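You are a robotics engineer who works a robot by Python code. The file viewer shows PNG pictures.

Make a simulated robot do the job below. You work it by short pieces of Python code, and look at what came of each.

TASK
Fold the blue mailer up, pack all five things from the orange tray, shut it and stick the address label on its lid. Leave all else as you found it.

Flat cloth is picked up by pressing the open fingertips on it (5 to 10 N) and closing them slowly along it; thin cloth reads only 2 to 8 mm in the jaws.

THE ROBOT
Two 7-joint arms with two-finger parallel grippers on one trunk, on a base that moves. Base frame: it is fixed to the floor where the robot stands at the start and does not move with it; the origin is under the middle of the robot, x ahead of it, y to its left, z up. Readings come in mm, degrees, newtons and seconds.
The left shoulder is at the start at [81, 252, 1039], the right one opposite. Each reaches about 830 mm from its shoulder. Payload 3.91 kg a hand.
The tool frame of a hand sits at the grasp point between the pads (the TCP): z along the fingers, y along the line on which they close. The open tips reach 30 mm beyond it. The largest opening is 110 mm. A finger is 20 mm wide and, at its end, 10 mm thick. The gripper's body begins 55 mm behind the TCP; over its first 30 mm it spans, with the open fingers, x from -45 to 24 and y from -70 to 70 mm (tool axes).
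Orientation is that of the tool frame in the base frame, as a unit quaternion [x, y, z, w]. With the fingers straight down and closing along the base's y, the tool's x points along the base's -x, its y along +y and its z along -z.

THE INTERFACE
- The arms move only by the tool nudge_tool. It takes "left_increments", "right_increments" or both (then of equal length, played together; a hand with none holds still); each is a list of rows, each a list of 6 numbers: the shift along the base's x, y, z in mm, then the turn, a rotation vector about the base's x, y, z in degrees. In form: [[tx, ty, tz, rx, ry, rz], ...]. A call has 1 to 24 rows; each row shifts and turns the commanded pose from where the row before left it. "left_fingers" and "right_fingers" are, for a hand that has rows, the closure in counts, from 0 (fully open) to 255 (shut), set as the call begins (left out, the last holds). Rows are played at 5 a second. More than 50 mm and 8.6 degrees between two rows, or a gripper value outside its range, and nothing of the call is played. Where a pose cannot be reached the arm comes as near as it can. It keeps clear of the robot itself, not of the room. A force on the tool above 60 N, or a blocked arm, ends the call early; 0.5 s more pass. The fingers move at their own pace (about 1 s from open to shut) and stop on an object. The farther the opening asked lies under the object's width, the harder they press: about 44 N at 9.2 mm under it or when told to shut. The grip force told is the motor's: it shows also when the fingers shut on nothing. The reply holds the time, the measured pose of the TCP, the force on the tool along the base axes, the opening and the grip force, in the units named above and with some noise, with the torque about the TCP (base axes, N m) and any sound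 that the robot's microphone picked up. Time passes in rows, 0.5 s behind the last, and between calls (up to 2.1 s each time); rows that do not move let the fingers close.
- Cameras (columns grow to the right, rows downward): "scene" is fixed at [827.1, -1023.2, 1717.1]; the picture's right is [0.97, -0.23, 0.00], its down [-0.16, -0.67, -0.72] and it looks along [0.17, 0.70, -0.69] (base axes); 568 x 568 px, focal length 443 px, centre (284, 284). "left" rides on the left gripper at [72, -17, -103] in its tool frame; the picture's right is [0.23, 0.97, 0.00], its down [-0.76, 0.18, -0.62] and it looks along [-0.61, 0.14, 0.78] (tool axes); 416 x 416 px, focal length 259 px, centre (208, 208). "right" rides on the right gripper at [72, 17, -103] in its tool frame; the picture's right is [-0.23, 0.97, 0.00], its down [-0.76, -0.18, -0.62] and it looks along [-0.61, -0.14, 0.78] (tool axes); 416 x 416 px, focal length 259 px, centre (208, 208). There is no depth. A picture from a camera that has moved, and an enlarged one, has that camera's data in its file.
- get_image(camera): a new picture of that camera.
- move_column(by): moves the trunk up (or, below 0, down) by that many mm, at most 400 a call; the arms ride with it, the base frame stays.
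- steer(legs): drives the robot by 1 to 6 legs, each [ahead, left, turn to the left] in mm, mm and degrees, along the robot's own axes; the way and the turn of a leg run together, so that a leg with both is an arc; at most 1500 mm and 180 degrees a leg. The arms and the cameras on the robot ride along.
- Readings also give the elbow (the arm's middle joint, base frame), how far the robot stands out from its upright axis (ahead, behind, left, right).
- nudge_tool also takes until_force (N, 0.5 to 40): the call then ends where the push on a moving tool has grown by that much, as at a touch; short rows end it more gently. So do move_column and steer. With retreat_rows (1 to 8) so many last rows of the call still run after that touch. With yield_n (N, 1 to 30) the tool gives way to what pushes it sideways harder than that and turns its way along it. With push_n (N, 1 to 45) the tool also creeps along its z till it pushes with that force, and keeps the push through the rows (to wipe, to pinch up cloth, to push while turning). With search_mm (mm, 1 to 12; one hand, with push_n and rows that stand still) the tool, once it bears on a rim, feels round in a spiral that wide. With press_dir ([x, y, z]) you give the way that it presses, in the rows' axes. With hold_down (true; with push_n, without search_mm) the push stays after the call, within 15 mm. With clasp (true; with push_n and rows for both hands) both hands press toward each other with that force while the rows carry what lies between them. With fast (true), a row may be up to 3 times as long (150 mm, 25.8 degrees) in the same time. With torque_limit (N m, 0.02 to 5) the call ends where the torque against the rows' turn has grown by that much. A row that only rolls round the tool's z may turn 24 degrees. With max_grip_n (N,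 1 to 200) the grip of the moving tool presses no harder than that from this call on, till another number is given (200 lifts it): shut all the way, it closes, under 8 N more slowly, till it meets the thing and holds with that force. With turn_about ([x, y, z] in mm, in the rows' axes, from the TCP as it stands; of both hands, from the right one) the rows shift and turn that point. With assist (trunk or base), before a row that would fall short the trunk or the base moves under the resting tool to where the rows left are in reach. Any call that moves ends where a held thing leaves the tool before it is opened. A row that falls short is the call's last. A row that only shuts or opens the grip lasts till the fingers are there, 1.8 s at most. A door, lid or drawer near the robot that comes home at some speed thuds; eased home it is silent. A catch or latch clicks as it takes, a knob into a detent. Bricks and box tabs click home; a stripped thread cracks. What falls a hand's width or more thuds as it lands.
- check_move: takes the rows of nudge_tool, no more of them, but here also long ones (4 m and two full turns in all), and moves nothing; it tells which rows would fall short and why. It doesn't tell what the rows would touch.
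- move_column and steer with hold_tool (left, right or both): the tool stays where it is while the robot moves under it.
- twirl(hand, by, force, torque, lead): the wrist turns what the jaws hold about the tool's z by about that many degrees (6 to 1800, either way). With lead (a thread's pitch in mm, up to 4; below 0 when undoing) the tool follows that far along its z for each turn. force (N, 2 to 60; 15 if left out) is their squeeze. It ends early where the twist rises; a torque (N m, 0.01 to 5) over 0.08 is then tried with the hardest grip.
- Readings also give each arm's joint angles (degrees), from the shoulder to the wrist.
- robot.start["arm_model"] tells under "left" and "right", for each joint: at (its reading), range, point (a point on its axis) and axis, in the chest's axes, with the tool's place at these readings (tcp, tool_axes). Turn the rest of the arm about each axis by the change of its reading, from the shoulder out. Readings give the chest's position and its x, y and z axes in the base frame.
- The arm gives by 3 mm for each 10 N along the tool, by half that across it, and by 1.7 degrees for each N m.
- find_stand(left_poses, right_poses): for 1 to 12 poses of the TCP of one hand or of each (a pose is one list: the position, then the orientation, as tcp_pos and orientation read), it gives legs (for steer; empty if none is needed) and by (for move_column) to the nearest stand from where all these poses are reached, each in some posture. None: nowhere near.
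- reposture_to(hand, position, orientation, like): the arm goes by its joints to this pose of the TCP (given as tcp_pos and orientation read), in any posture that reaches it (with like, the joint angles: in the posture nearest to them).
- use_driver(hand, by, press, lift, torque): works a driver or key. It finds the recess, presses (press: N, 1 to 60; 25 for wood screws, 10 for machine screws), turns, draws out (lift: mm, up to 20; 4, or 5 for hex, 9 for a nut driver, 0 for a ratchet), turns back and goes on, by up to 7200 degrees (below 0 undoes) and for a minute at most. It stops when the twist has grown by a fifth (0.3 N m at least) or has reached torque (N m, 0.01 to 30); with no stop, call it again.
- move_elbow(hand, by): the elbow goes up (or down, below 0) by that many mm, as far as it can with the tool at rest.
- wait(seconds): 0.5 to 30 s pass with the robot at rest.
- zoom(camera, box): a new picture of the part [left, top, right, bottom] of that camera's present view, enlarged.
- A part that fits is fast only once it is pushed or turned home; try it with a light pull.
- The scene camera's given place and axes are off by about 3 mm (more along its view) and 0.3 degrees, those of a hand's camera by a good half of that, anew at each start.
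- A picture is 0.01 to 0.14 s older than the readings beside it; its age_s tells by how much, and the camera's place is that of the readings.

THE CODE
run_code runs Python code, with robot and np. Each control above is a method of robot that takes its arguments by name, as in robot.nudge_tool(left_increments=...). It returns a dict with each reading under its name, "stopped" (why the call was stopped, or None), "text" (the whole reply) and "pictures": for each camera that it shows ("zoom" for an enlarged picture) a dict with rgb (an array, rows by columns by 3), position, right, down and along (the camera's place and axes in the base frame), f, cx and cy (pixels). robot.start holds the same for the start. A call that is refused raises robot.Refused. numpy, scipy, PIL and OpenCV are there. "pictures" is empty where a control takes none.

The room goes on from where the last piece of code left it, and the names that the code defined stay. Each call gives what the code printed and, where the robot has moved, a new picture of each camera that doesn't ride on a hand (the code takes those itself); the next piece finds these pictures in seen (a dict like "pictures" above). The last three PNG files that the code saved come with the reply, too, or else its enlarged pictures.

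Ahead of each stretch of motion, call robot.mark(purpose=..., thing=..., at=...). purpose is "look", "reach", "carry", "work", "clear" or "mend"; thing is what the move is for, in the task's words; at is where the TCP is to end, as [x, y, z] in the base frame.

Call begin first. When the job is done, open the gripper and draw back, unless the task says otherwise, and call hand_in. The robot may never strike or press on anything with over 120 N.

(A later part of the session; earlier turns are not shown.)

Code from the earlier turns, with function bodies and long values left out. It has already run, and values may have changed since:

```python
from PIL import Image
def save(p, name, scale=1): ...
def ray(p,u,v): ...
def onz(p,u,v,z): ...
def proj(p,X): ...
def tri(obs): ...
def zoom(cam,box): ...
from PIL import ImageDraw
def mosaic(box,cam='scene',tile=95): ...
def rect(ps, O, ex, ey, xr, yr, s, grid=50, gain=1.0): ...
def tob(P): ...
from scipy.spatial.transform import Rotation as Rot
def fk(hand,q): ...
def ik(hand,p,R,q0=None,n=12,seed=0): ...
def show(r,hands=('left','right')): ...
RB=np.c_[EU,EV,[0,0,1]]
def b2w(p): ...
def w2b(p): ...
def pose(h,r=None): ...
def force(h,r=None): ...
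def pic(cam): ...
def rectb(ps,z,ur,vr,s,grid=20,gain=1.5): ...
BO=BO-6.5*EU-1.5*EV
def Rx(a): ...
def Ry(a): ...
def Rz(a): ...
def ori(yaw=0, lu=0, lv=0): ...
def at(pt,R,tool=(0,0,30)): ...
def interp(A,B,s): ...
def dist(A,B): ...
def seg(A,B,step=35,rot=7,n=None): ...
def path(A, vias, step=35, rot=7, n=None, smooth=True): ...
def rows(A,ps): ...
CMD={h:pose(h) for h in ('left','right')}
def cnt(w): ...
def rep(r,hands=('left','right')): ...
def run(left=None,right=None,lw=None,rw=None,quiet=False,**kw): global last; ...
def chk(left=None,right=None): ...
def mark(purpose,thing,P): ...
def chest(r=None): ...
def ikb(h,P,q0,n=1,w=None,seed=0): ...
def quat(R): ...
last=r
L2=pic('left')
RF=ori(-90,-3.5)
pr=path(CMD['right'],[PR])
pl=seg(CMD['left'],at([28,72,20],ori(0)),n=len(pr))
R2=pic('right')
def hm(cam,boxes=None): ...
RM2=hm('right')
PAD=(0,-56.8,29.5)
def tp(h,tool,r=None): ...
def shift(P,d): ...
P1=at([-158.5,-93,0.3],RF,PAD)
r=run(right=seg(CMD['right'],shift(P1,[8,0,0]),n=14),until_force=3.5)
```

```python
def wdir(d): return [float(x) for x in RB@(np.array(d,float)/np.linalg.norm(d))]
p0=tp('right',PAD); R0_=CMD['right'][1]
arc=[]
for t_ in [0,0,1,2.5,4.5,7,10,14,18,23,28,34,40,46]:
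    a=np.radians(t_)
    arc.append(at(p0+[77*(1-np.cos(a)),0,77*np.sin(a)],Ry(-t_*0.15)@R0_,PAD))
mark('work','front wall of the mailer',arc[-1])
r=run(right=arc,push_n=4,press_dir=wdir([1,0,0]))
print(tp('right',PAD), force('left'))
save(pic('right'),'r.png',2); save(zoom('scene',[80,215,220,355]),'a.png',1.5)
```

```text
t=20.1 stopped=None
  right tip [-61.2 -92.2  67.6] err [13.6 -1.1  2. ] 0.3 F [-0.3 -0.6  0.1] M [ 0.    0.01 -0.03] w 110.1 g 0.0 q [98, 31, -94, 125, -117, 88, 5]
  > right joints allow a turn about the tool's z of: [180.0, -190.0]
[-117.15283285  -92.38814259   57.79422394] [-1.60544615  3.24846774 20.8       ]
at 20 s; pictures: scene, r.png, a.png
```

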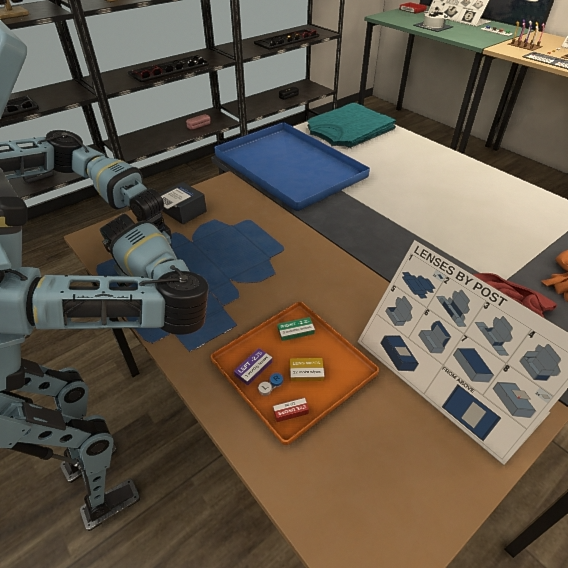

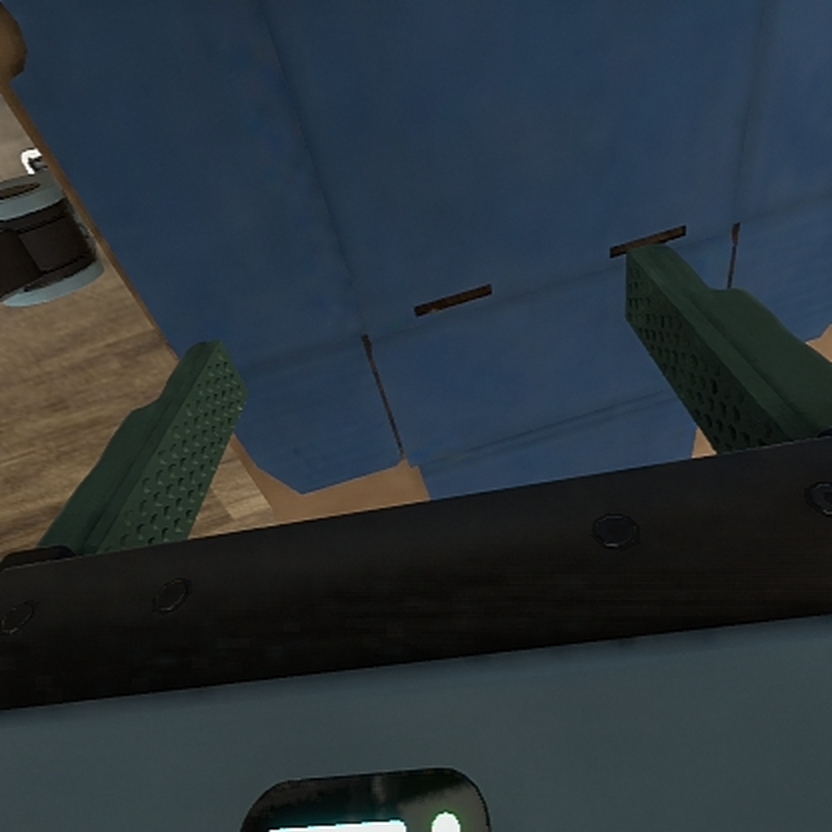

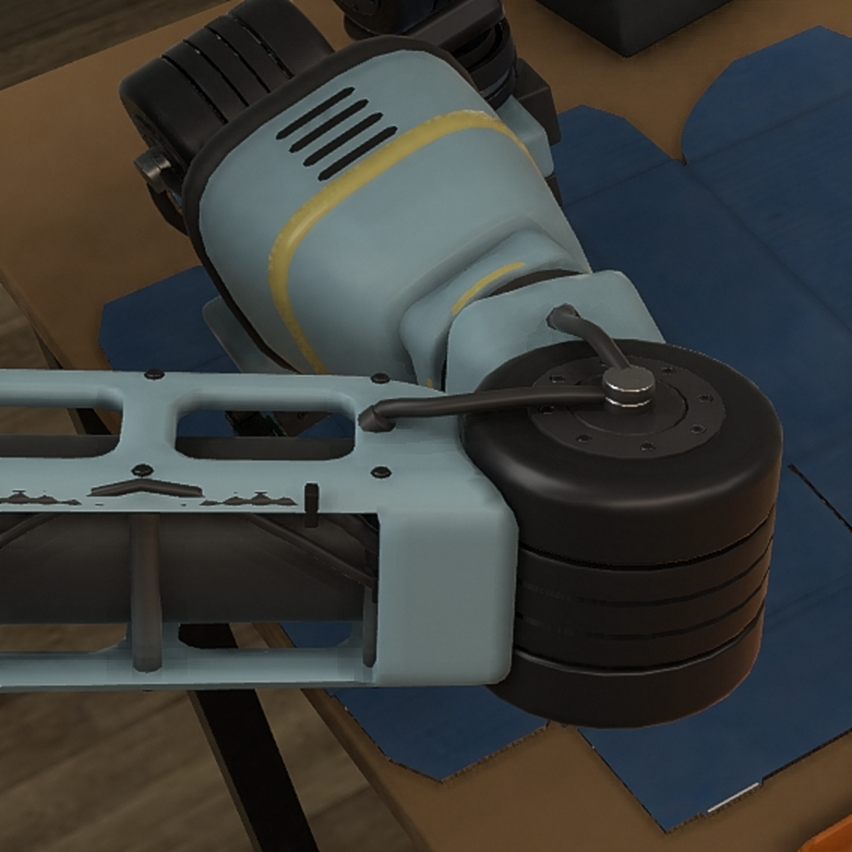

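```python
RM3=hm('right')
rectb(RM3,3.5,[-180,40],[-220,30],4,grid=10,gain=2).save('a.png')
save(zoom('scene',[140,305,200,365]),'b.png',1.5)
print(r['text'])
```

```text
clock: 20.1
left_tcp_pos: [695.4, 78.4, 833.4]
left_orientation: [-0.213, 0.977, 0.0, 0.001]
left_contact_force: [-2.8, 2.3, 20.8]
left_still pressing with: 20
left_moment: [0.0, 0.12, 0.09]
left_width: 63.6
left_grasp_force: 0.0
left_joint angles: [98.6, 22.1, -99.9, 93.3, 76.3, -76.2, 74.3]
left_elbow: [481.6, 283.8, 1104.5]
right_tcp_pos: [675.9, -110.5, 897.1]
right_orientation: [0.539, 0.837, 0.076, 0.05]
right_contact_force: [0.0, -0.7, 0.1]
right_moment: [0.0, 0.01, -0.03]
right_width: 110.1
right_grasp_force: 0.0
right_joint angles: [97.7, 31.2, -94.5, 125.4, -117.2, 88.4, 5.3]
right_elbow: [771.4, -404.9, 1104.9]
right joints allow a turn about the tool's z of: [180.0, -190.0]
trunk travel left (down, up): [-441.0, 74.0]
robot x, y, heading: [292.9, -181.9, 24.2]
stands out: [515.0, 280.0, 417.0, 461.0]
chest position: [325.0, -168.1, 1190.3]
chest axes: [[0.8463, 0.3801, -0.3732], [-0.4097, 0.9122, -0.0001], [0.3404, 0.153, 0.9277]]
at 20 s; pictures: a.png, b.png
```

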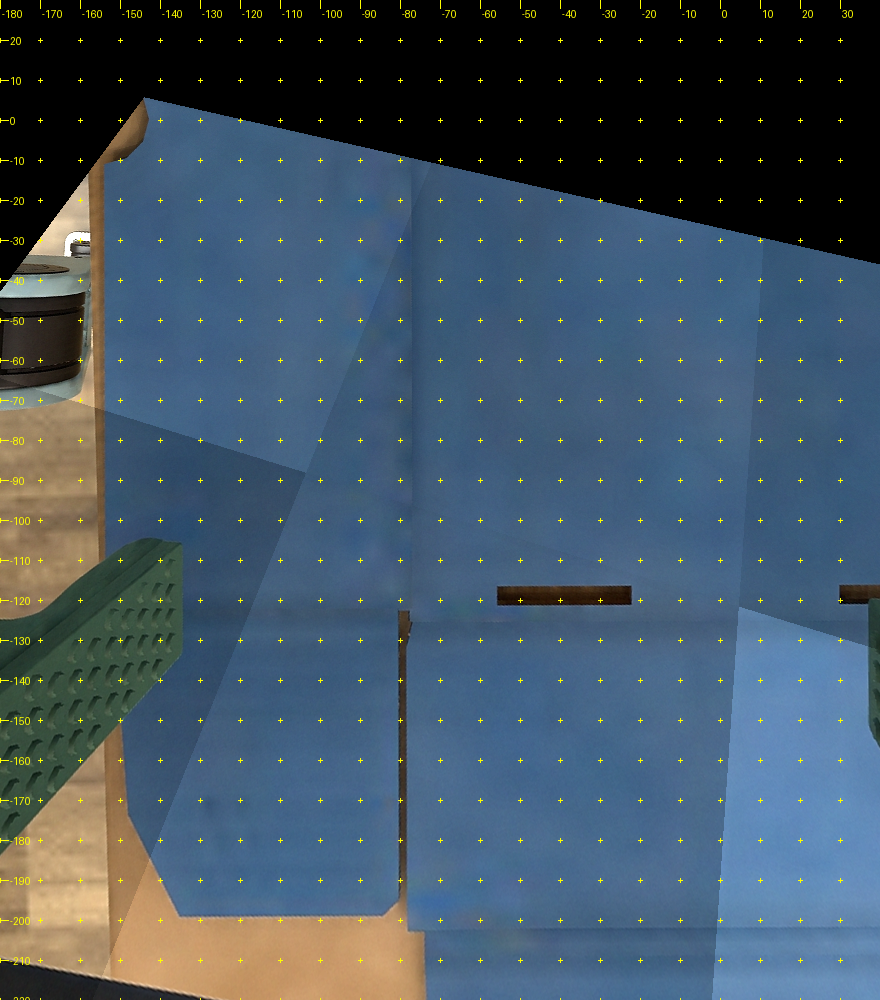

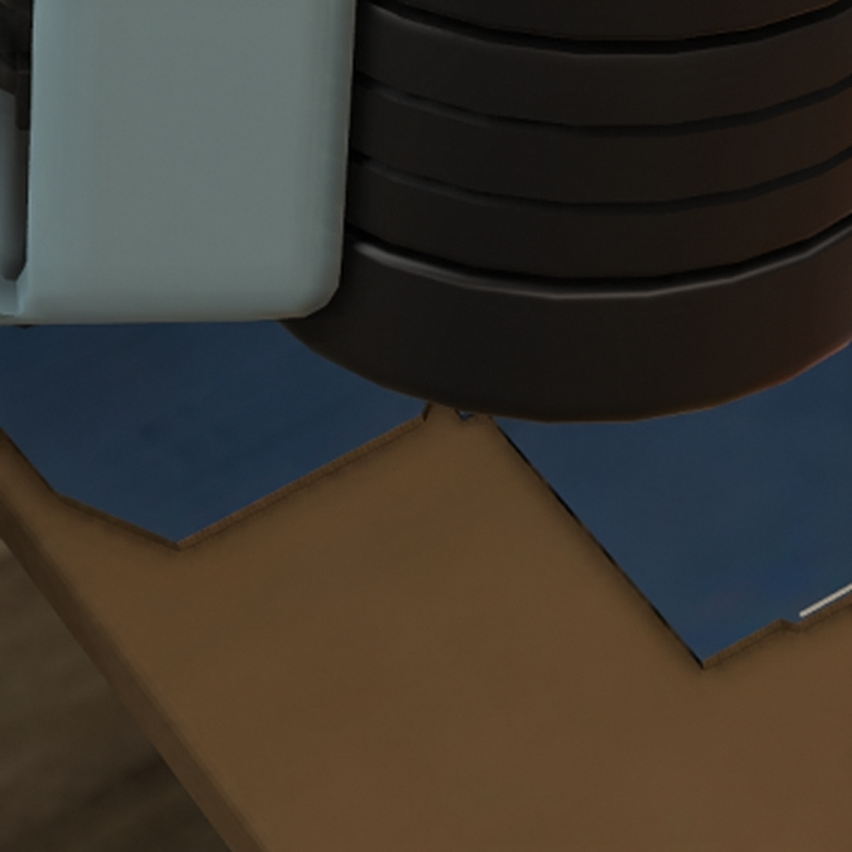

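```python
def meanF(h,t=0.6):
    global last
    r=robot.wait(seconds=t); last=r
    k=h+'_mean force'
    return RB.T@np.array(r[k] if k in r else r[h+'_contact_force'])
RF=ori(-90,-2.5)
P1=at([-157.5,-65,1.2],RF,PAD)
mark('mend','front wall of the mailer',P1)
r=run(right=path(CMD['right'],[shift(P1,[0,0,14]),P1],step=20),quiet=True)
print(tp('right',PAD).round(2),force('right').round(1))
r=run(right=seg(CMD['right'],shift(P1,[8,0,0]),n=12),until_force=8)
print(tp('right',PAD).round(2))
print(meanF('right'), meanF('left') if False else force('left'), tp('right',PAD).round(2))
save(zoom('right',[70,140,160,230]),'r.png',2)
```

```text
[-1.5697e+02 -6.2730e+01 -5.0000e-02] [-1.   2.4  3.3]
t=24.8 stopped=stopped in row 11 (right hand): the force on the tool changed by as much as was asked; the commanded pose now lies on the row's line, as far along as the tool got
  right tip [-97.1 -64.8   0.9] err [-4.2  0.2 -2.2] 0.4 F [-1.5 -0.5  3.2] M [-0.04  0.2   0.05] w 110.1 g 0.0 q [90, 26, -98, 119, -118, 85, 6]
  > right joints allow a turn about the tool's z of: [190.0, -190.0]
  > stopped in row 11 (right hand): the force on the tool changed by as much as was asked; the commanded pose now lies on the row's line, as far along as the tool got
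[-153.9   -64.53   -0.72]
[-1.75895431  0.11392866  3.85      ] [-2.52568688  3.88341419 18.9       ] [-153.85  -64.62   -0.67]
at 25 s; pictures: scene, r.png
```

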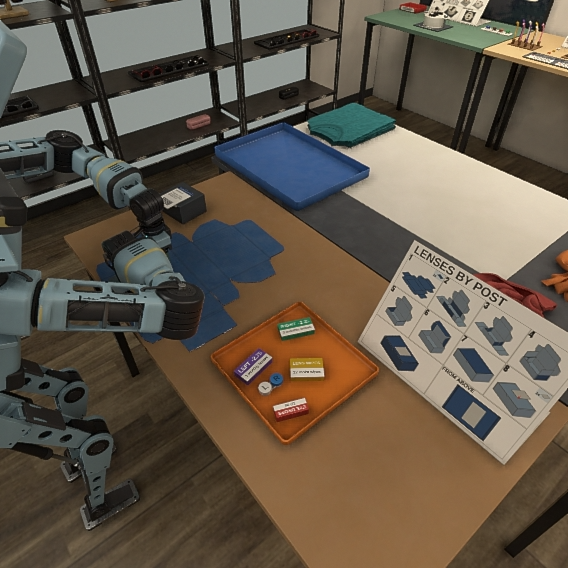

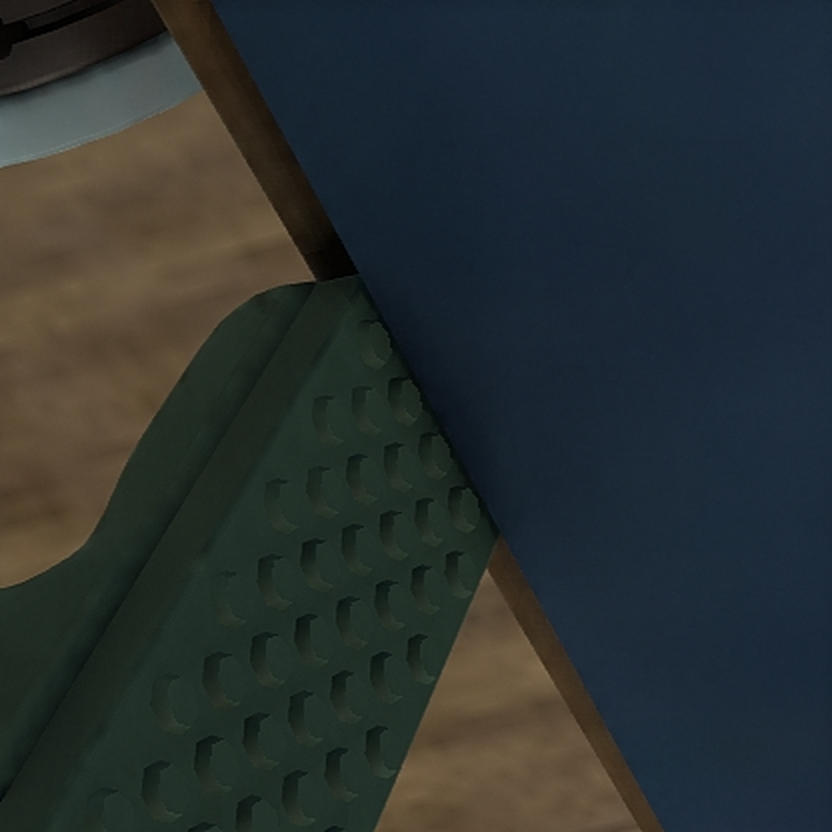

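```python
def rel(h,ds,**kw):
    P=CMD[h]; ps=[]
    for d in ds: P=shift(P,d); ps.append(P)
    return run(**{h:ps},**kw)
mark('work','front wall of the mailer',shift(CMD['right'],[5,0,20]))
for ds in ([[1.5,0,0.5],[0,0,0],[0,0,0]],[[0.2,0,2],[0.1,0,2],[0,0,0],[0,0,0]],[[0.2,0,2.5],[0.3,0,2.5],[0,0,0],[0,0,0]]):
    r=rel('right',ds,quiet=True)
    print(tp('right',PAD).round(2),(RB.T@np.array(r['right_mean force'])).round(1),force('right').round(1),force('left').round(1),pose('left')[0].round(1))
    if force('right')[0]>-2: break
save(pic('right'),'r.png',2)
```

```text
[-153.79  -64.46   -0.71] [-5.2  0.4  2.5] [-4.7 -0.3  1.6] [-1.3  3.  19.1] [28.9 71.8 33.4]
[-152.79  -65.08    3.19] [-4.1  0.5 -0.8] [-2.2  0.7  0.1] [-0.5  2.  21. ] [28.1 70.7 33.2]
[-152.14  -64.91    8.03] [-3.6 -0.1 -1.7] [-4.   0.5 -1.1] [-0.5  2.4 21.1] [28.1 70.7 33.2]
at 28 s; pictures: scene, r.png
```

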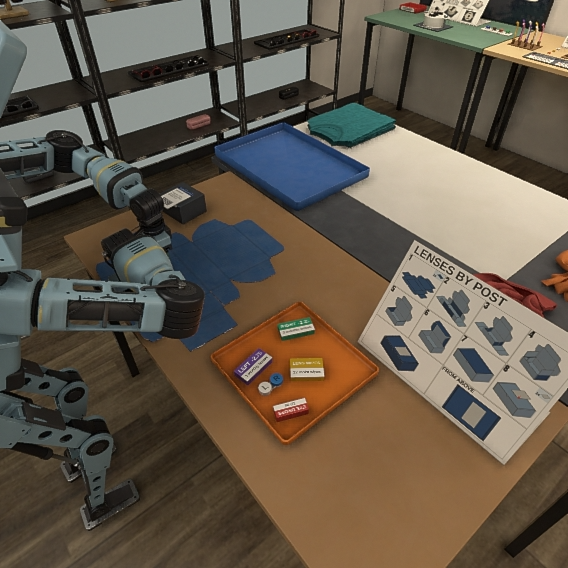

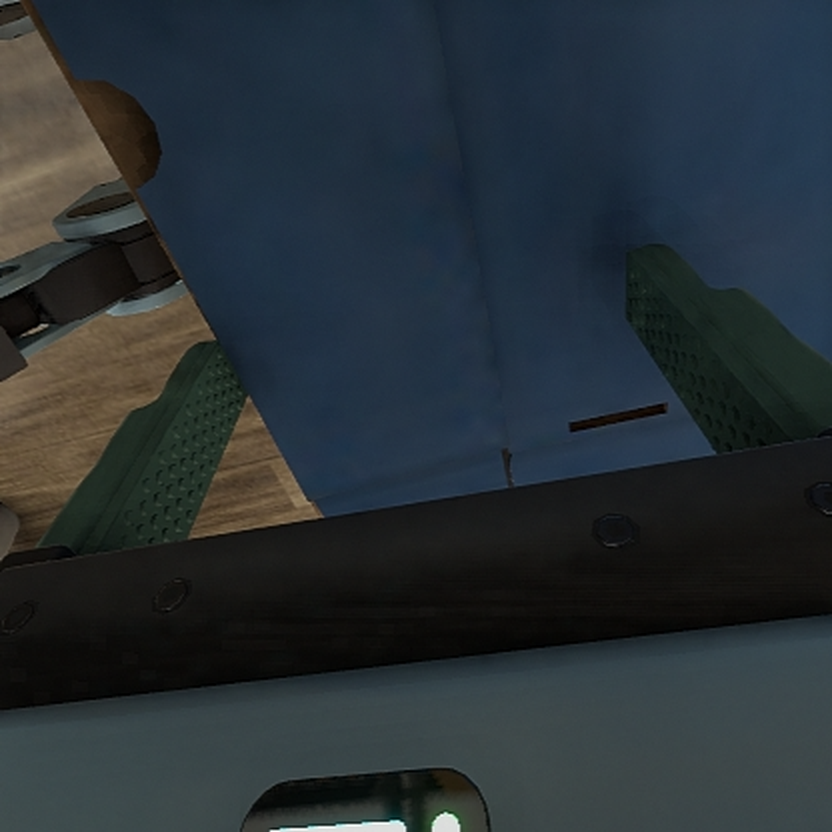

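```python
def arcstep(h,hinge,out,tool,dth,n,dr=0,dR=None,still=2,**kw):
    # relative arc of a tool point about a horizontal hinge; out = unit vector from hinge to the flat panel's edge
    out=np.array(out,float); p=tp(h,tool); d=p-hinge; a0=np.arctan2(d[2],d@out); R=np.hypot(d[2],d@out)
    c0=CMD[h][0]+CMD[h][1]@np.array(tool,float); ps=[]
    for i in range(1,n+1):
        s=i/n; a=a0+np.radians(dth)*s; Rr=R+dr*min(1,2*s)
        dd=out*(Rr*np.cos(a)-R*np.cos(a0))+np.array([0,0,Rr*np.sin(a)-R*np.sin(a0)])
        Rm=CMD[h][1] if dR is None else Rot.from_rotvec(np.radians(dR)*s).as_matrix()@CMD[h][1]
        ps.append(at(c0+dd,Rm,tool))
    r=run(**{h:ps+[ps[-1]]*still},quiet=True,**kw)
    p=tp(h,tool); d=p-hinge; a=np.arctan2(d[2],d@out); er=out*np.cos(a)+np.array([0,0,np.sin(a)]); et=-out*np.sin(a)+np.array([0,0,np.cos(a)])
    F=RB.T@np.array(r.get(h+'_mean force',r[h+'_contact_force']))
    print('ang %.1f R %.1f  Frad %.1f Ftan %.1f'%(np.degrees(a),np.hypot(d[2],d@out),F@er,F@et),p.round(1),F.round(1),r['stopped'] or '')
    return F@er,F@et
HF=np.array([-76.5,0,0.5])
fr,ft=arcstep('right',HF,[-1,0,0],PAD,11,4,dr=-0.6)
if fr>2:
    fr,ft=arcstep('right',HF,[-1,0,0],PAD,15,4,dr=(fr-5.5)*0.2,dR=np.array([0,-3.,0]))
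if fr>2:
    fr,ft=arcstep('right',HF,[-1,0,0],PAD,22,5,dr=(fr-5)*0.2,dR=np.array([0,-4.,0]))
save(pic('right'),'r.png',2)
```

```text
ang 16.3 R 73.7  Frad 0.2 Ftan 0.0 [-147.2  -65.9   21.1] [-0.1  0.5  0.1]
at 29 s; pictures: scene, r.png
```

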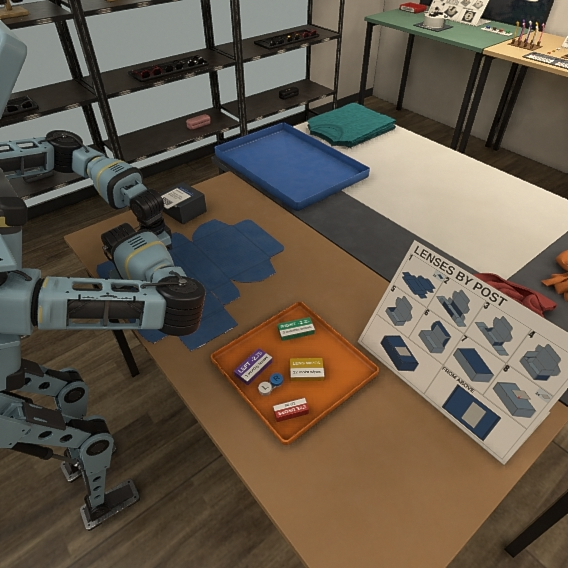

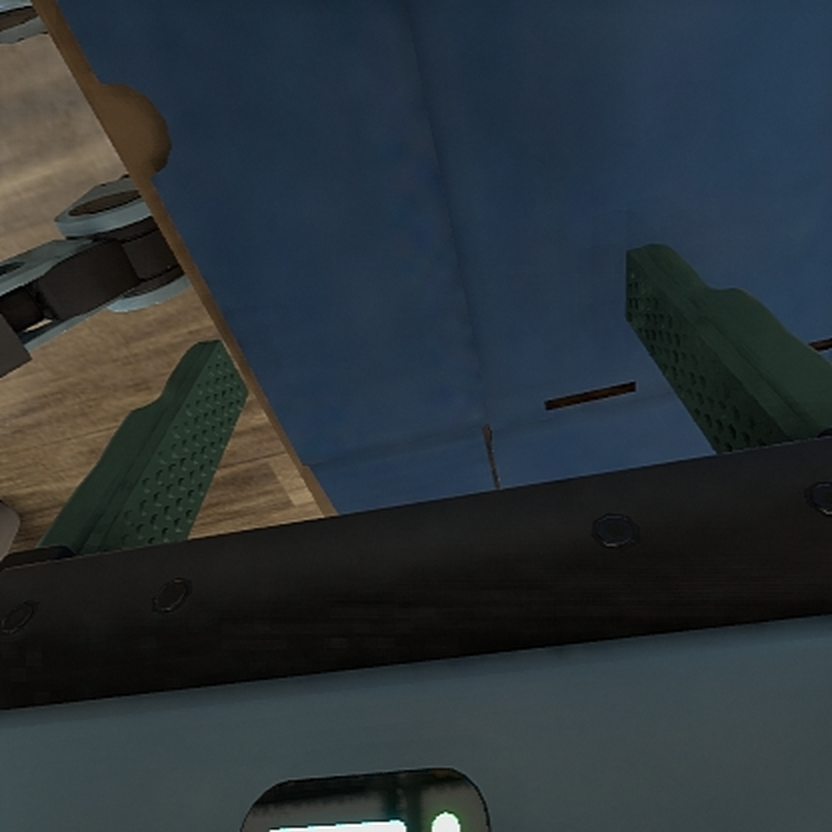

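```python
RM4=hm('right')
rectb(RM4,2.8,[-180,40],[-160,30],4,grid=10,gain=2).save('a.png')
print(force('left'),pose('left')[0])
```

```text
[-1.24668645  2.0989933  21.1       ] [28.29096564 70.6600594  33.1       ]
at 29 s; pictures: a.png
```

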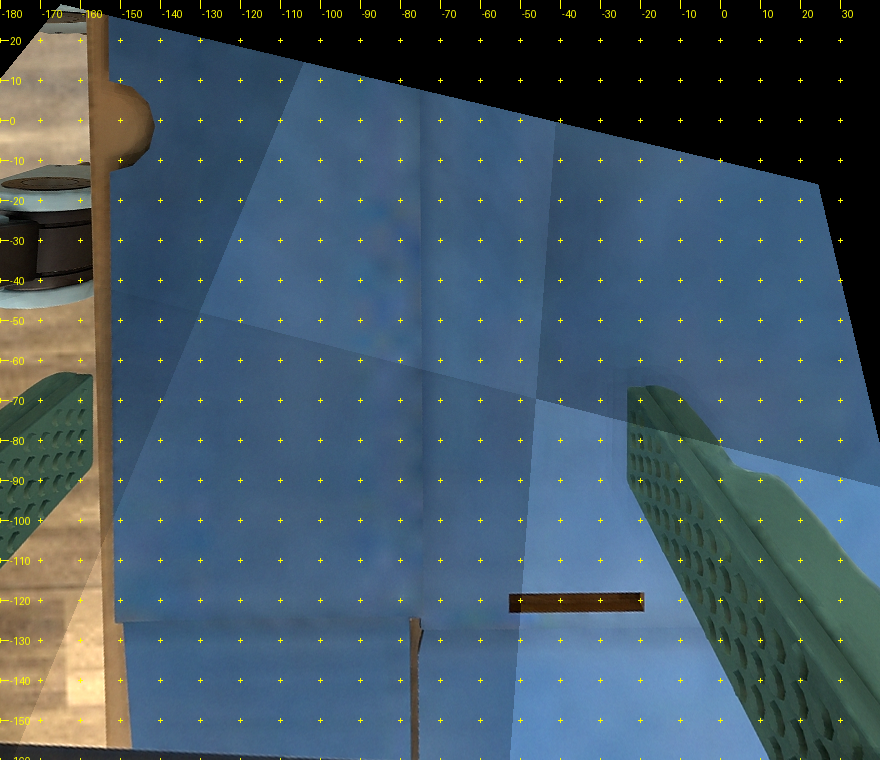

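```python
CMD['left']=pose('left'); l0=pose('left')
tgt=shift(CMD['left'],[-30,0,0])
mark('mend','blue mailer (slide its front wall over the table edge)',tgt)
r=run(left=seg(CMD['left'],tgt,n=5),push_n=15)
r=run(left=[CMD['left']]*6,push_n=32,hold_down=True)
RM5=hm('right')
rectb(RM5,2.8,[-200,40],[-160,30],4,grid=10,gain=2).save('a.png')
```

```text
t=30.6 stopped=None
  left tip [-0.1 70.9  3.7] err [1.3 0.3 0.6] 0.4 F [ 5.2  0.4 12.3] M [ 0.05 -0.04  0.02] w 63.5 g 0.0 q [98, 24, -100, 100, 74, -77, 80]
  > left joints allow a turn about the tool's z of: [250.0, -120.0]
t=32.0 stopped=None
  left tip [-0.1 71.   3.4] err [ 0.   0.  -0.3] 0.2 F [ 4.   2.6 31.6] M [0.14 0.07 0.01] w 63.5 g 0.1 q [98, 24, -100, 100, 74, -77, 79]
  > left_mean force: [2.74, 3.95, 29.37]
  > right_mean force: [0.32, -0.16, 0.25]
  > left joints allow a turn about the tool's z of: [250.0, -120.0]
at 32 s; pictures: scene, a.png
```

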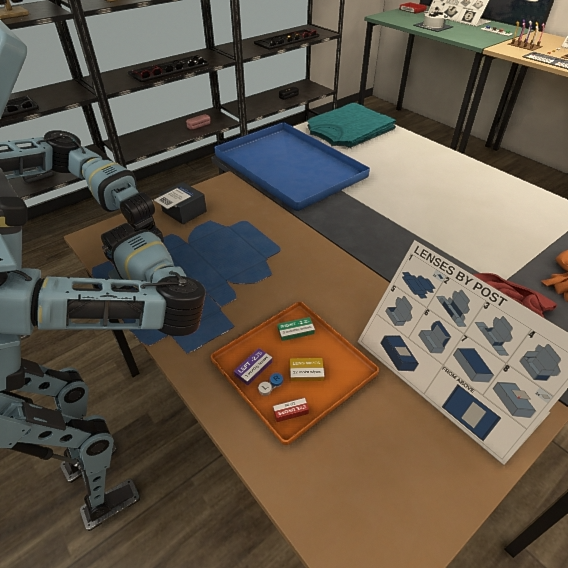

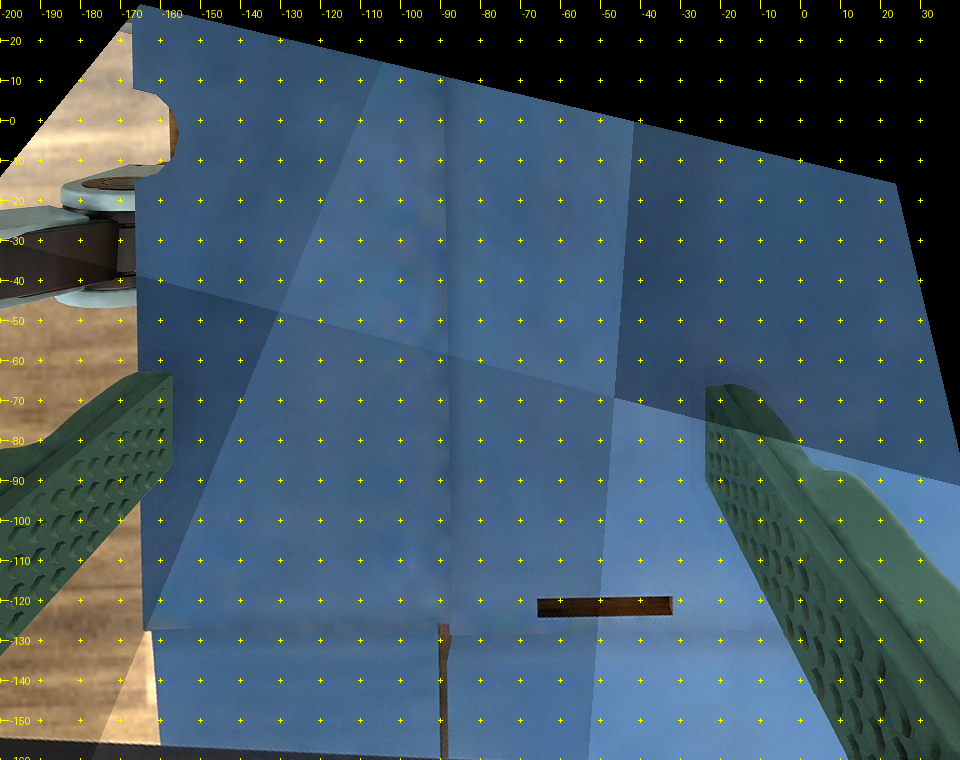

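```python
RL=ori(-89,-30); CP=(0,-36.8,18); HF=np.array([-87.5,-80,1.0])
def onarc(H,out,r,t): return H+np.array(out,float)*r*np.cos(np.radians(t))+np.array([0,0,r*np.sin(np.radians(t))])
Pc=at([-168.5,-80,-1],RL,CP)
pre=(Pc[0]-RL[:,2]*26,RL)
ap=path(CMD['right'],[shift(pre,[-4,0,4]),Pc],step=15,rot=6)
arc=[at(onarc(HF,[-1,0,0],r_,t_),RL,CP) for t_,r_ in [(0,79),(3,78),(8,78),(15,78),(23,78),(32,77.5),(41,77),(50,76.5)]]
chk(right=ap+arc)
mark('work','front wall of the mailer',arc[-1])
r=run(right=ap,rw=70)
print(tp('right',CP).round(1))
r=run(right=arc+[arc[-1]]*2)
print(tp('right',CP).round(1),(RB.T@np.array(r['right_mean force'])).round(1))
save(pic('right'),'r.png',2)
```

```text
every row is in reach
t=34.6 stopped=None
  right tip [-131.1  -78.8    7.6] err [-0.8  0.5  0.4] 0.7 F [-0.3 -0.5 -0.3] M [0.   0.   0.01] w 69.8 g 0.0 q [94, 19, -120, 136, -153, 98, 35]
  > right joints allow a turn about the tool's z of: [160.0, -140.0]
[-168.9  -79.3   -0.9]
t=36.7 stopped=None
  right tip [-101.1  -77.    69.2] err [-2.3  2.2  1.6] 0.3 F [-4.3  0.2 -1.5] M [-0.04  0.14 -0.03] w 70.4 g 2.6 q [101, 22, -110, 139, -141, 98, 29]
  > left_mean force: [2.57, 4.68, 31.05]
  > right_mean force: [-3.73, -2.16, 0.01]
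  > right joints allow a turn about the tool's z of: [170.0, -170.0]
[-138.9  -77.6   61.2] [-4.3 -0.4  0. ]
at 37 s; pictures: scene, r.png
```

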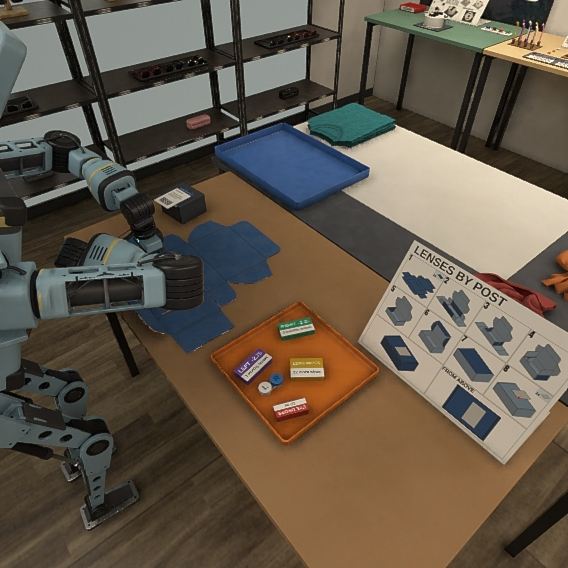

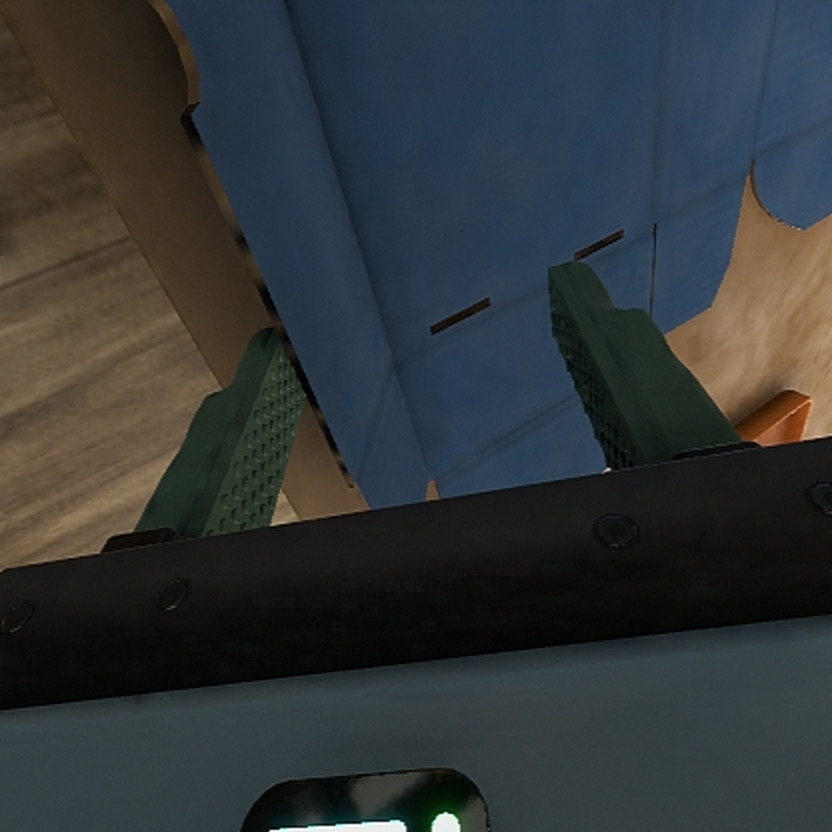

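```python
T70=(0,-36.8,29.5)
arc=[at(onarc(HF,[-1,0,0],r_,t_),ori(-89,l_),T70) for t_,r_,l_ in [(56,66,-28),(66,64,-25),(76,63,-21),(86,63,-17),(96,63,-13),(105,63,-10)]]
back=[at(onarc(HF,[-1,0,0],63,t_),ori(-89,-10),T70) for t_ in (95,82,68)]
chk(right=arc+back)
mark('work','front wall of the mailer',arc[-1])
r=run(right=arc+[arc[-1]]*2)
print(tp('right',T70).round(1),(RB.T@np.array(r['right_mean force'])).round(1))
Ra=pic('right'); save(Ra,'r.png',2)
r=run(right=back+[back[-1]]*2)
print(tp('right',T70).round(1),(RB.T@np.array(r['right_mean force'])).round(1))
Rb=pic('right'); save(Rb,'r2.png',2)
```

```text
every row is in reach
t=38.4 stopped=None
  right tip [-37.8 -77.   69.9] err [-3.1  2.1  2.1] 0.5 F [-2.4  2.3  0.5] M [ 0.05  0.15 -0.06] w 70.3 g 1.9 q [105, 28, -101, 120, -113, 81, 4]
  > left_mean force: [3.24, 4.3, 30.82]
  > right_mean force: [-3.61, -0.09, 0.11]
  > right joints allow a turn about the tool's z of: [190.0, -180.0]
[-74.1 -77.7  63.8] [-3.3  1.4  0.1]
t=39.5 stopped=None
  right tip [-74.6 -79.5  65.9] err [-0.2 -0.1  0.5] 0.7 F [-0.6 -0.7 -0.3] M [ 0.03 -0.06 -0.03] w 70.1 g 0.6 q [104, 28, -102, 127, -116, 84, 11]
  > left_mean force: [2.53, 4.54, 31.16]
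  > right_mean force: [-0.66, -0.46, -0.58]
  > right joints allow a turn about the tool's z of: [180.0, -200.0]
[-110.9  -80.2   59.6] [-0.8 -0.1 -0.6]
at 40 s; pictures: scene, r.png, r2.png
```

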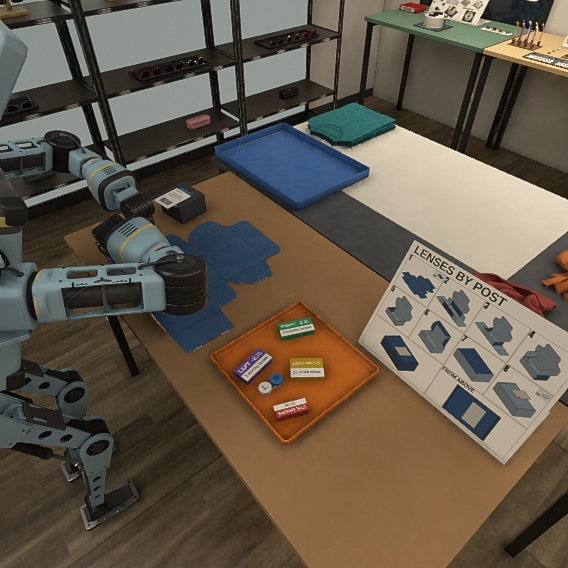

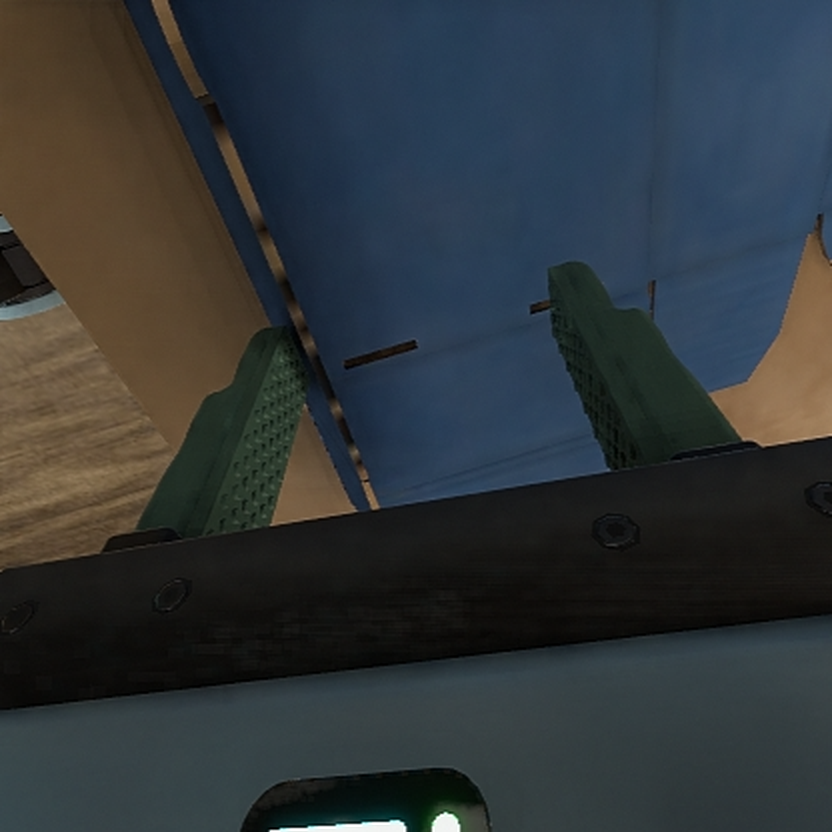

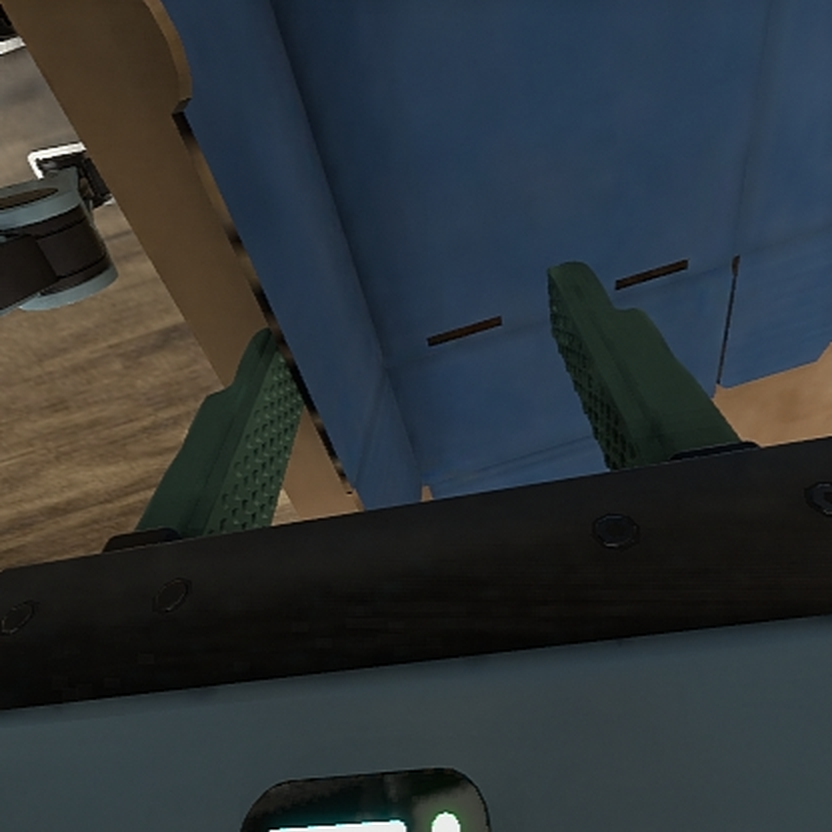

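```python
def V(P,v): 
    p=P[0].copy(); p[1]+=v; return (p,P[1])
arc=[V(at(onarc(HF,[-1,0,0],r_,t_),ori(-89,l_),T70),dv) for t_,r_,l_,dv in [(78,63,-9,-10),(92,63,-7,-11),(106,63,-5,-11),(119,63,-3,-11),(131,63,-2,-11)]]
back=[V(at(onarc(HF,[-1,0,0],63,t_),ori(-89,-2),T70),-11) for t_ in (118,104,90,76)]
chk(right=arc+back)
mark('work','front wall of the mailer',arc[-1])
r=run(right=arc+[arc[-1]]*2)
print(tp('right',T70).round(1),(RB.T@np.array(r['right_mean force'])).round(1))
Ra2=pic('right')
r=run(right=back+[back[-1]]*2)
print(tp('right',T70).round(1),(RB.T@np.array(r['right_mean force'])).round(1))
Rb2=pic('right')
# ---- wire model of the blank
TH=2.8
def model(c=(0,0),yaw=0,z0=1.4,A=None):
    A=dict(dict(F=0,B=0,L=0,T=0,eFL=0,eFR=0,eBL=0,eBR=0,wL=0,wR=0,sL=0,sR=0,tL=0,tR=0,iL=0,iR=0),**(A or {}))
    out={}
    def child(fr,o,d,ang):
        # fr=(O,ex,ey,n); hinge point o (2D), outward dir d (2D); returns frame with ex outward, ey along hinge
        O,ex,ey,n=fr; D=d[0]*ex+d[1]*ey; a=np.radians(ang)
        e=D*np.cos(a)+n*np.sin(a); n2=-D*np.sin(a)+n*np.cos(a)
        return (O+o[0]*ex+o[1]*ey,e,np.cross(n2,e),n2)
    def add(nm,fr,pts): out[nm]=(np.array([fr[0]+p[0]*fr[1]+p[1]*fr[2] for p in pts]),fr)
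    R=Rz(yaw); fl=(np.array([c[0],c[1],z0]),R[:,0],R[:,1],R[:,2])
    add('floor',fl,[(-79.5,-124),(79.5,-124),(79.5,124),(-79.5,124)])
    for su in (-1,1):
        for sv in (-1,1): add('slot%d%d'%(su,sv),fl,[(su*26,sv*115),(su*59,sv*115),(su*59,sv*119.7),(su*26,sv*119.7)])
    for nm,s in (('F',-1),('B',1)):
        w=child(fl,(s*79.5,0),(s,0),A[nm])
        add(nm,w,[(0,-122),(76,-122),(76,-11),(66,0),(76,11),(76,122),(0,122)] if nm=='F' else [(0,-122),(76,-122),(76,122),(0,122)])
        for sd,sv in (('L',1),('R',-1)):
            k=sv*s; e=child(w,(0,k*121.5),(0,k),A['e'+nm+sd])
            add('e'+nm+sd,e,[(x,-k*y) for x,y in [(0,3.5),(71,3.5),(75,7.5),(75,58),(50,70),(0,73.5)]])
        if nm=='B':
            l=child(w,(76,0),(1,0),A['L']); add('L',l,[(0,-113),(156,-113),(156,113),(0,113)])
            t=child(l,(156,0),(1,0),A['T']); add('T',t,[(0,-109),(50,-109),(64,-103),(70,-89),(70,89),(64,103),(50,109),(0,109)])
            for sd,k in (('L',1),('R',-1)):
                g=child(l,(0,k*113),(0,k),A['w'+sd]); add('w'+sd,g,[(x,-k*y) for x,y in [(0,2),(20,9),(35,20),(48,36),(67,67),(67,126),(0,149)]])
    for sd,k in (('L',1),('R',-1)):
        s_=child(fl,(0,k*124),(0,k),A['s'+sd]); add('s'+sd,s_,[(0,-81),(76,-81),(76,81),(0,81)])
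        t=child(s_,(76,0),(1,0),A['t'+sd]); add('t'+sd,t,[(0,-77),(6,-77),(6,77),(0,77)])
        i=child(t,(6,0),(1,0),A['i'+sd]); add('i'+sd,i,[(0,-77),(74.5,-74),(74.5,-58),(78.5,-55),(78.5,-30),(74.5,-27),(74.5,27),(78.5,30),(78.5,55),(74.5,58),(74.5,74),(0,77)])
    return out
def B2W(P): return BO*[1,1,0]+np.asarray(P,float)@RB.T+[0,0,800]
def overlay(p,m,name,scale=2,gain=1.5,only=None,col=(255,255,0)):
    im=Image.fromarray(np.clip(np.asarray(p['rgb'])*gain,0,255).astype(np.uint8)); im=im.resize((int(im.width*scale),int(im.height*scale)),Image.LANCZOS); d=ImageDraw.Draw(im)
    for nm,(P,fr) in m.items():
        if only and not any(nm.startswith(o) for o in only): continue
        for a,b in zip(P,np.roll(P,-1,0)):
            W=B2W(np.linspace(a,b,12)); ok=(W-np.array(p['position']))@np.array(p['along'])>10
            uv=proj(p,W)*scale
            for i in range(11):
                if ok[i] and ok[i+1]: d.line([*uv[i],*uv[i+1]],fill=col)
    im.save(name)
overlay(Ra2,model((-10,-2),1.05,A=dict(F=128)),'a.png')
overlay(Rb2,model((-10,-2),1.05,A=dict(F=88)),'b.png')
```

```text
every row is in reach
t=41.1 stopped=None
  right tip [ -8.4 -90.2  49.5] err [0.9 0.1 0.2] 0.3 F [-2.6  0.2  1.2] M [ 0.02  0.07 -0.08] w 70.2 g 1.8 q [104, 28, -100, 108, -104, 79, -9]
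  > left_mean force: [3.08, 3.73, 30.54]
  > right_mean force: [-2.31, -1.27, 1.74]
  > right joints allow a turn about the tool's z of: [200.0, -160.0]
[-45.2 -90.7  48.6] [-2.6 -0.2  1.7]
t=42.4 stopped=None
  right tip [-66.  -90.3  64.1] err [-0.3  0.   1.2] 0.5 F [-0.1  0.5  0. ] M [-0.    0.02 -0.01] w 70.1 g 0.5 q [104, 30, -100, 121, -106, 82, 2]
  > left_mean force: [2.45, 4.08, 31.13]
  > right_mean force: [-0.6, -0.32, 0.05]
  > right joints allow a turn about the tool's z of: [180.0, -170.0]
[-102.8  -90.8   63. ] [-0.7 -0.   0. ]
at 42 s; pictures: scene, a.png, b.png
```

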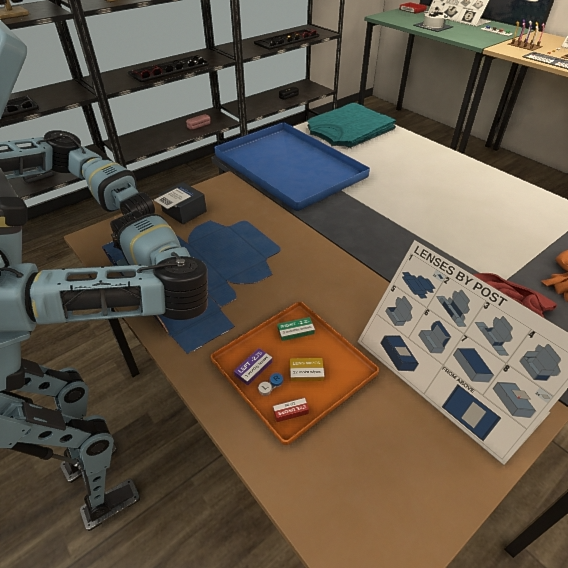

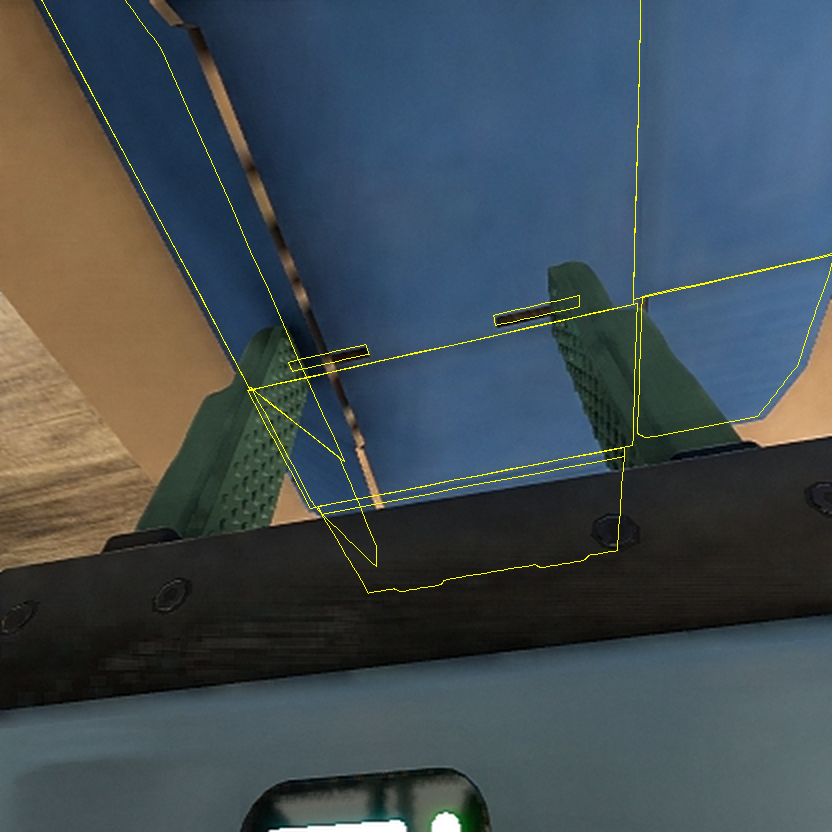

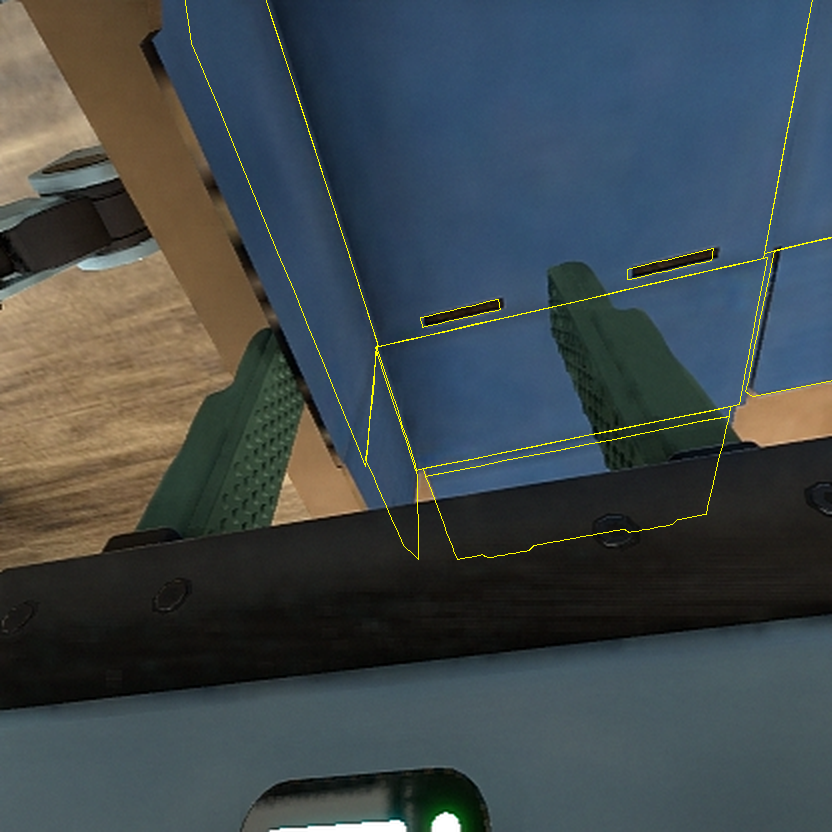

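```python
arc=[V(at(onarc(HF,[-1,0,0],r_,t_),ori(-89,-2,lv_),T70),dv) for t_,r_,lv_,dv in [(90,63,-1,-14),(108,63,-2,-16),(126,63,-3,-17),(143,63,-4,-17),(157,63,-5,-17)]]
back=[V(at(onarc(HF,[-1,0,0],63,t_),ori(-89,-2,-5),T70),-17) for t_ in (142,124,106,90,74)]
chk(right=arc+back)
mark('work','front wall of the mailer',arc[-1])
r=run(right=arc+[arc[-1]]*3)
print(tp('right',T70).round(1),(RB.T@np.array(r['right_mean force'])).round(2))
Ra3=pic('right')
print(meanF('right',1.0).round(2)); print(meanF('right',1.5).round(2))
r=run(right=back+[back[-1]]*3)
print(tp('right',T70).round(1),(RB.T@np.array(r['right_mean force'])).round(2))
Rb3=pic('right')
overlay(Ra3,model((-9,-2),1.05,A=dict(F=160)),'a.png')
overlay(Rb3,model((-9,-2),1.05,A=dict(F=88)),'b.png')
```

```text
every row is in reach
t=44.5 stopped=None
  right tip [  4.9 -95.5  32. ] err [-1.9  0.9  5.6] 0.9 F [-8.6 -0.2 11.9] M [-0.13  0.63 -0.01] w 70.8 g 3.5 q [101, 31, -99, 105, -103, 73, -15]
  > left_mean force: [4.88, 5.68, 32.77]
  > right_mean force: [-8.86, -6.58, 19.78]
  > right joints allow a turn about the tool's z of: [190.0, -160.0]
[-31.9 -96.1  31.8] [-10.78  -2.35  19.78]
[-5.37 -0.06  7.02]
[-4.71  0.03  6.45]
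t=49.4 stopped=None
  right tip [-69.4 -94.8  64. ] err [-1.6  1.5  1.5] 0.5 F [-0.4  0.4  0. ] M [ 0.03 -0.03  0.  ] w 70.2 g 0.1 q [103, 35, -100, 123, -107, 77, 0]
  > left_mean force: [2.01, 4.47, 33.18]
  > right_mean force: [-0.11, -0.13, 0.04]
  > right joints allow a turn about the tool's z of: [180.0, -170.0]
[-106.2  -95.3   62.8] [-0.15 -0.07  0.04]
at 49 s; pictures: scene, a.png, b.png
```

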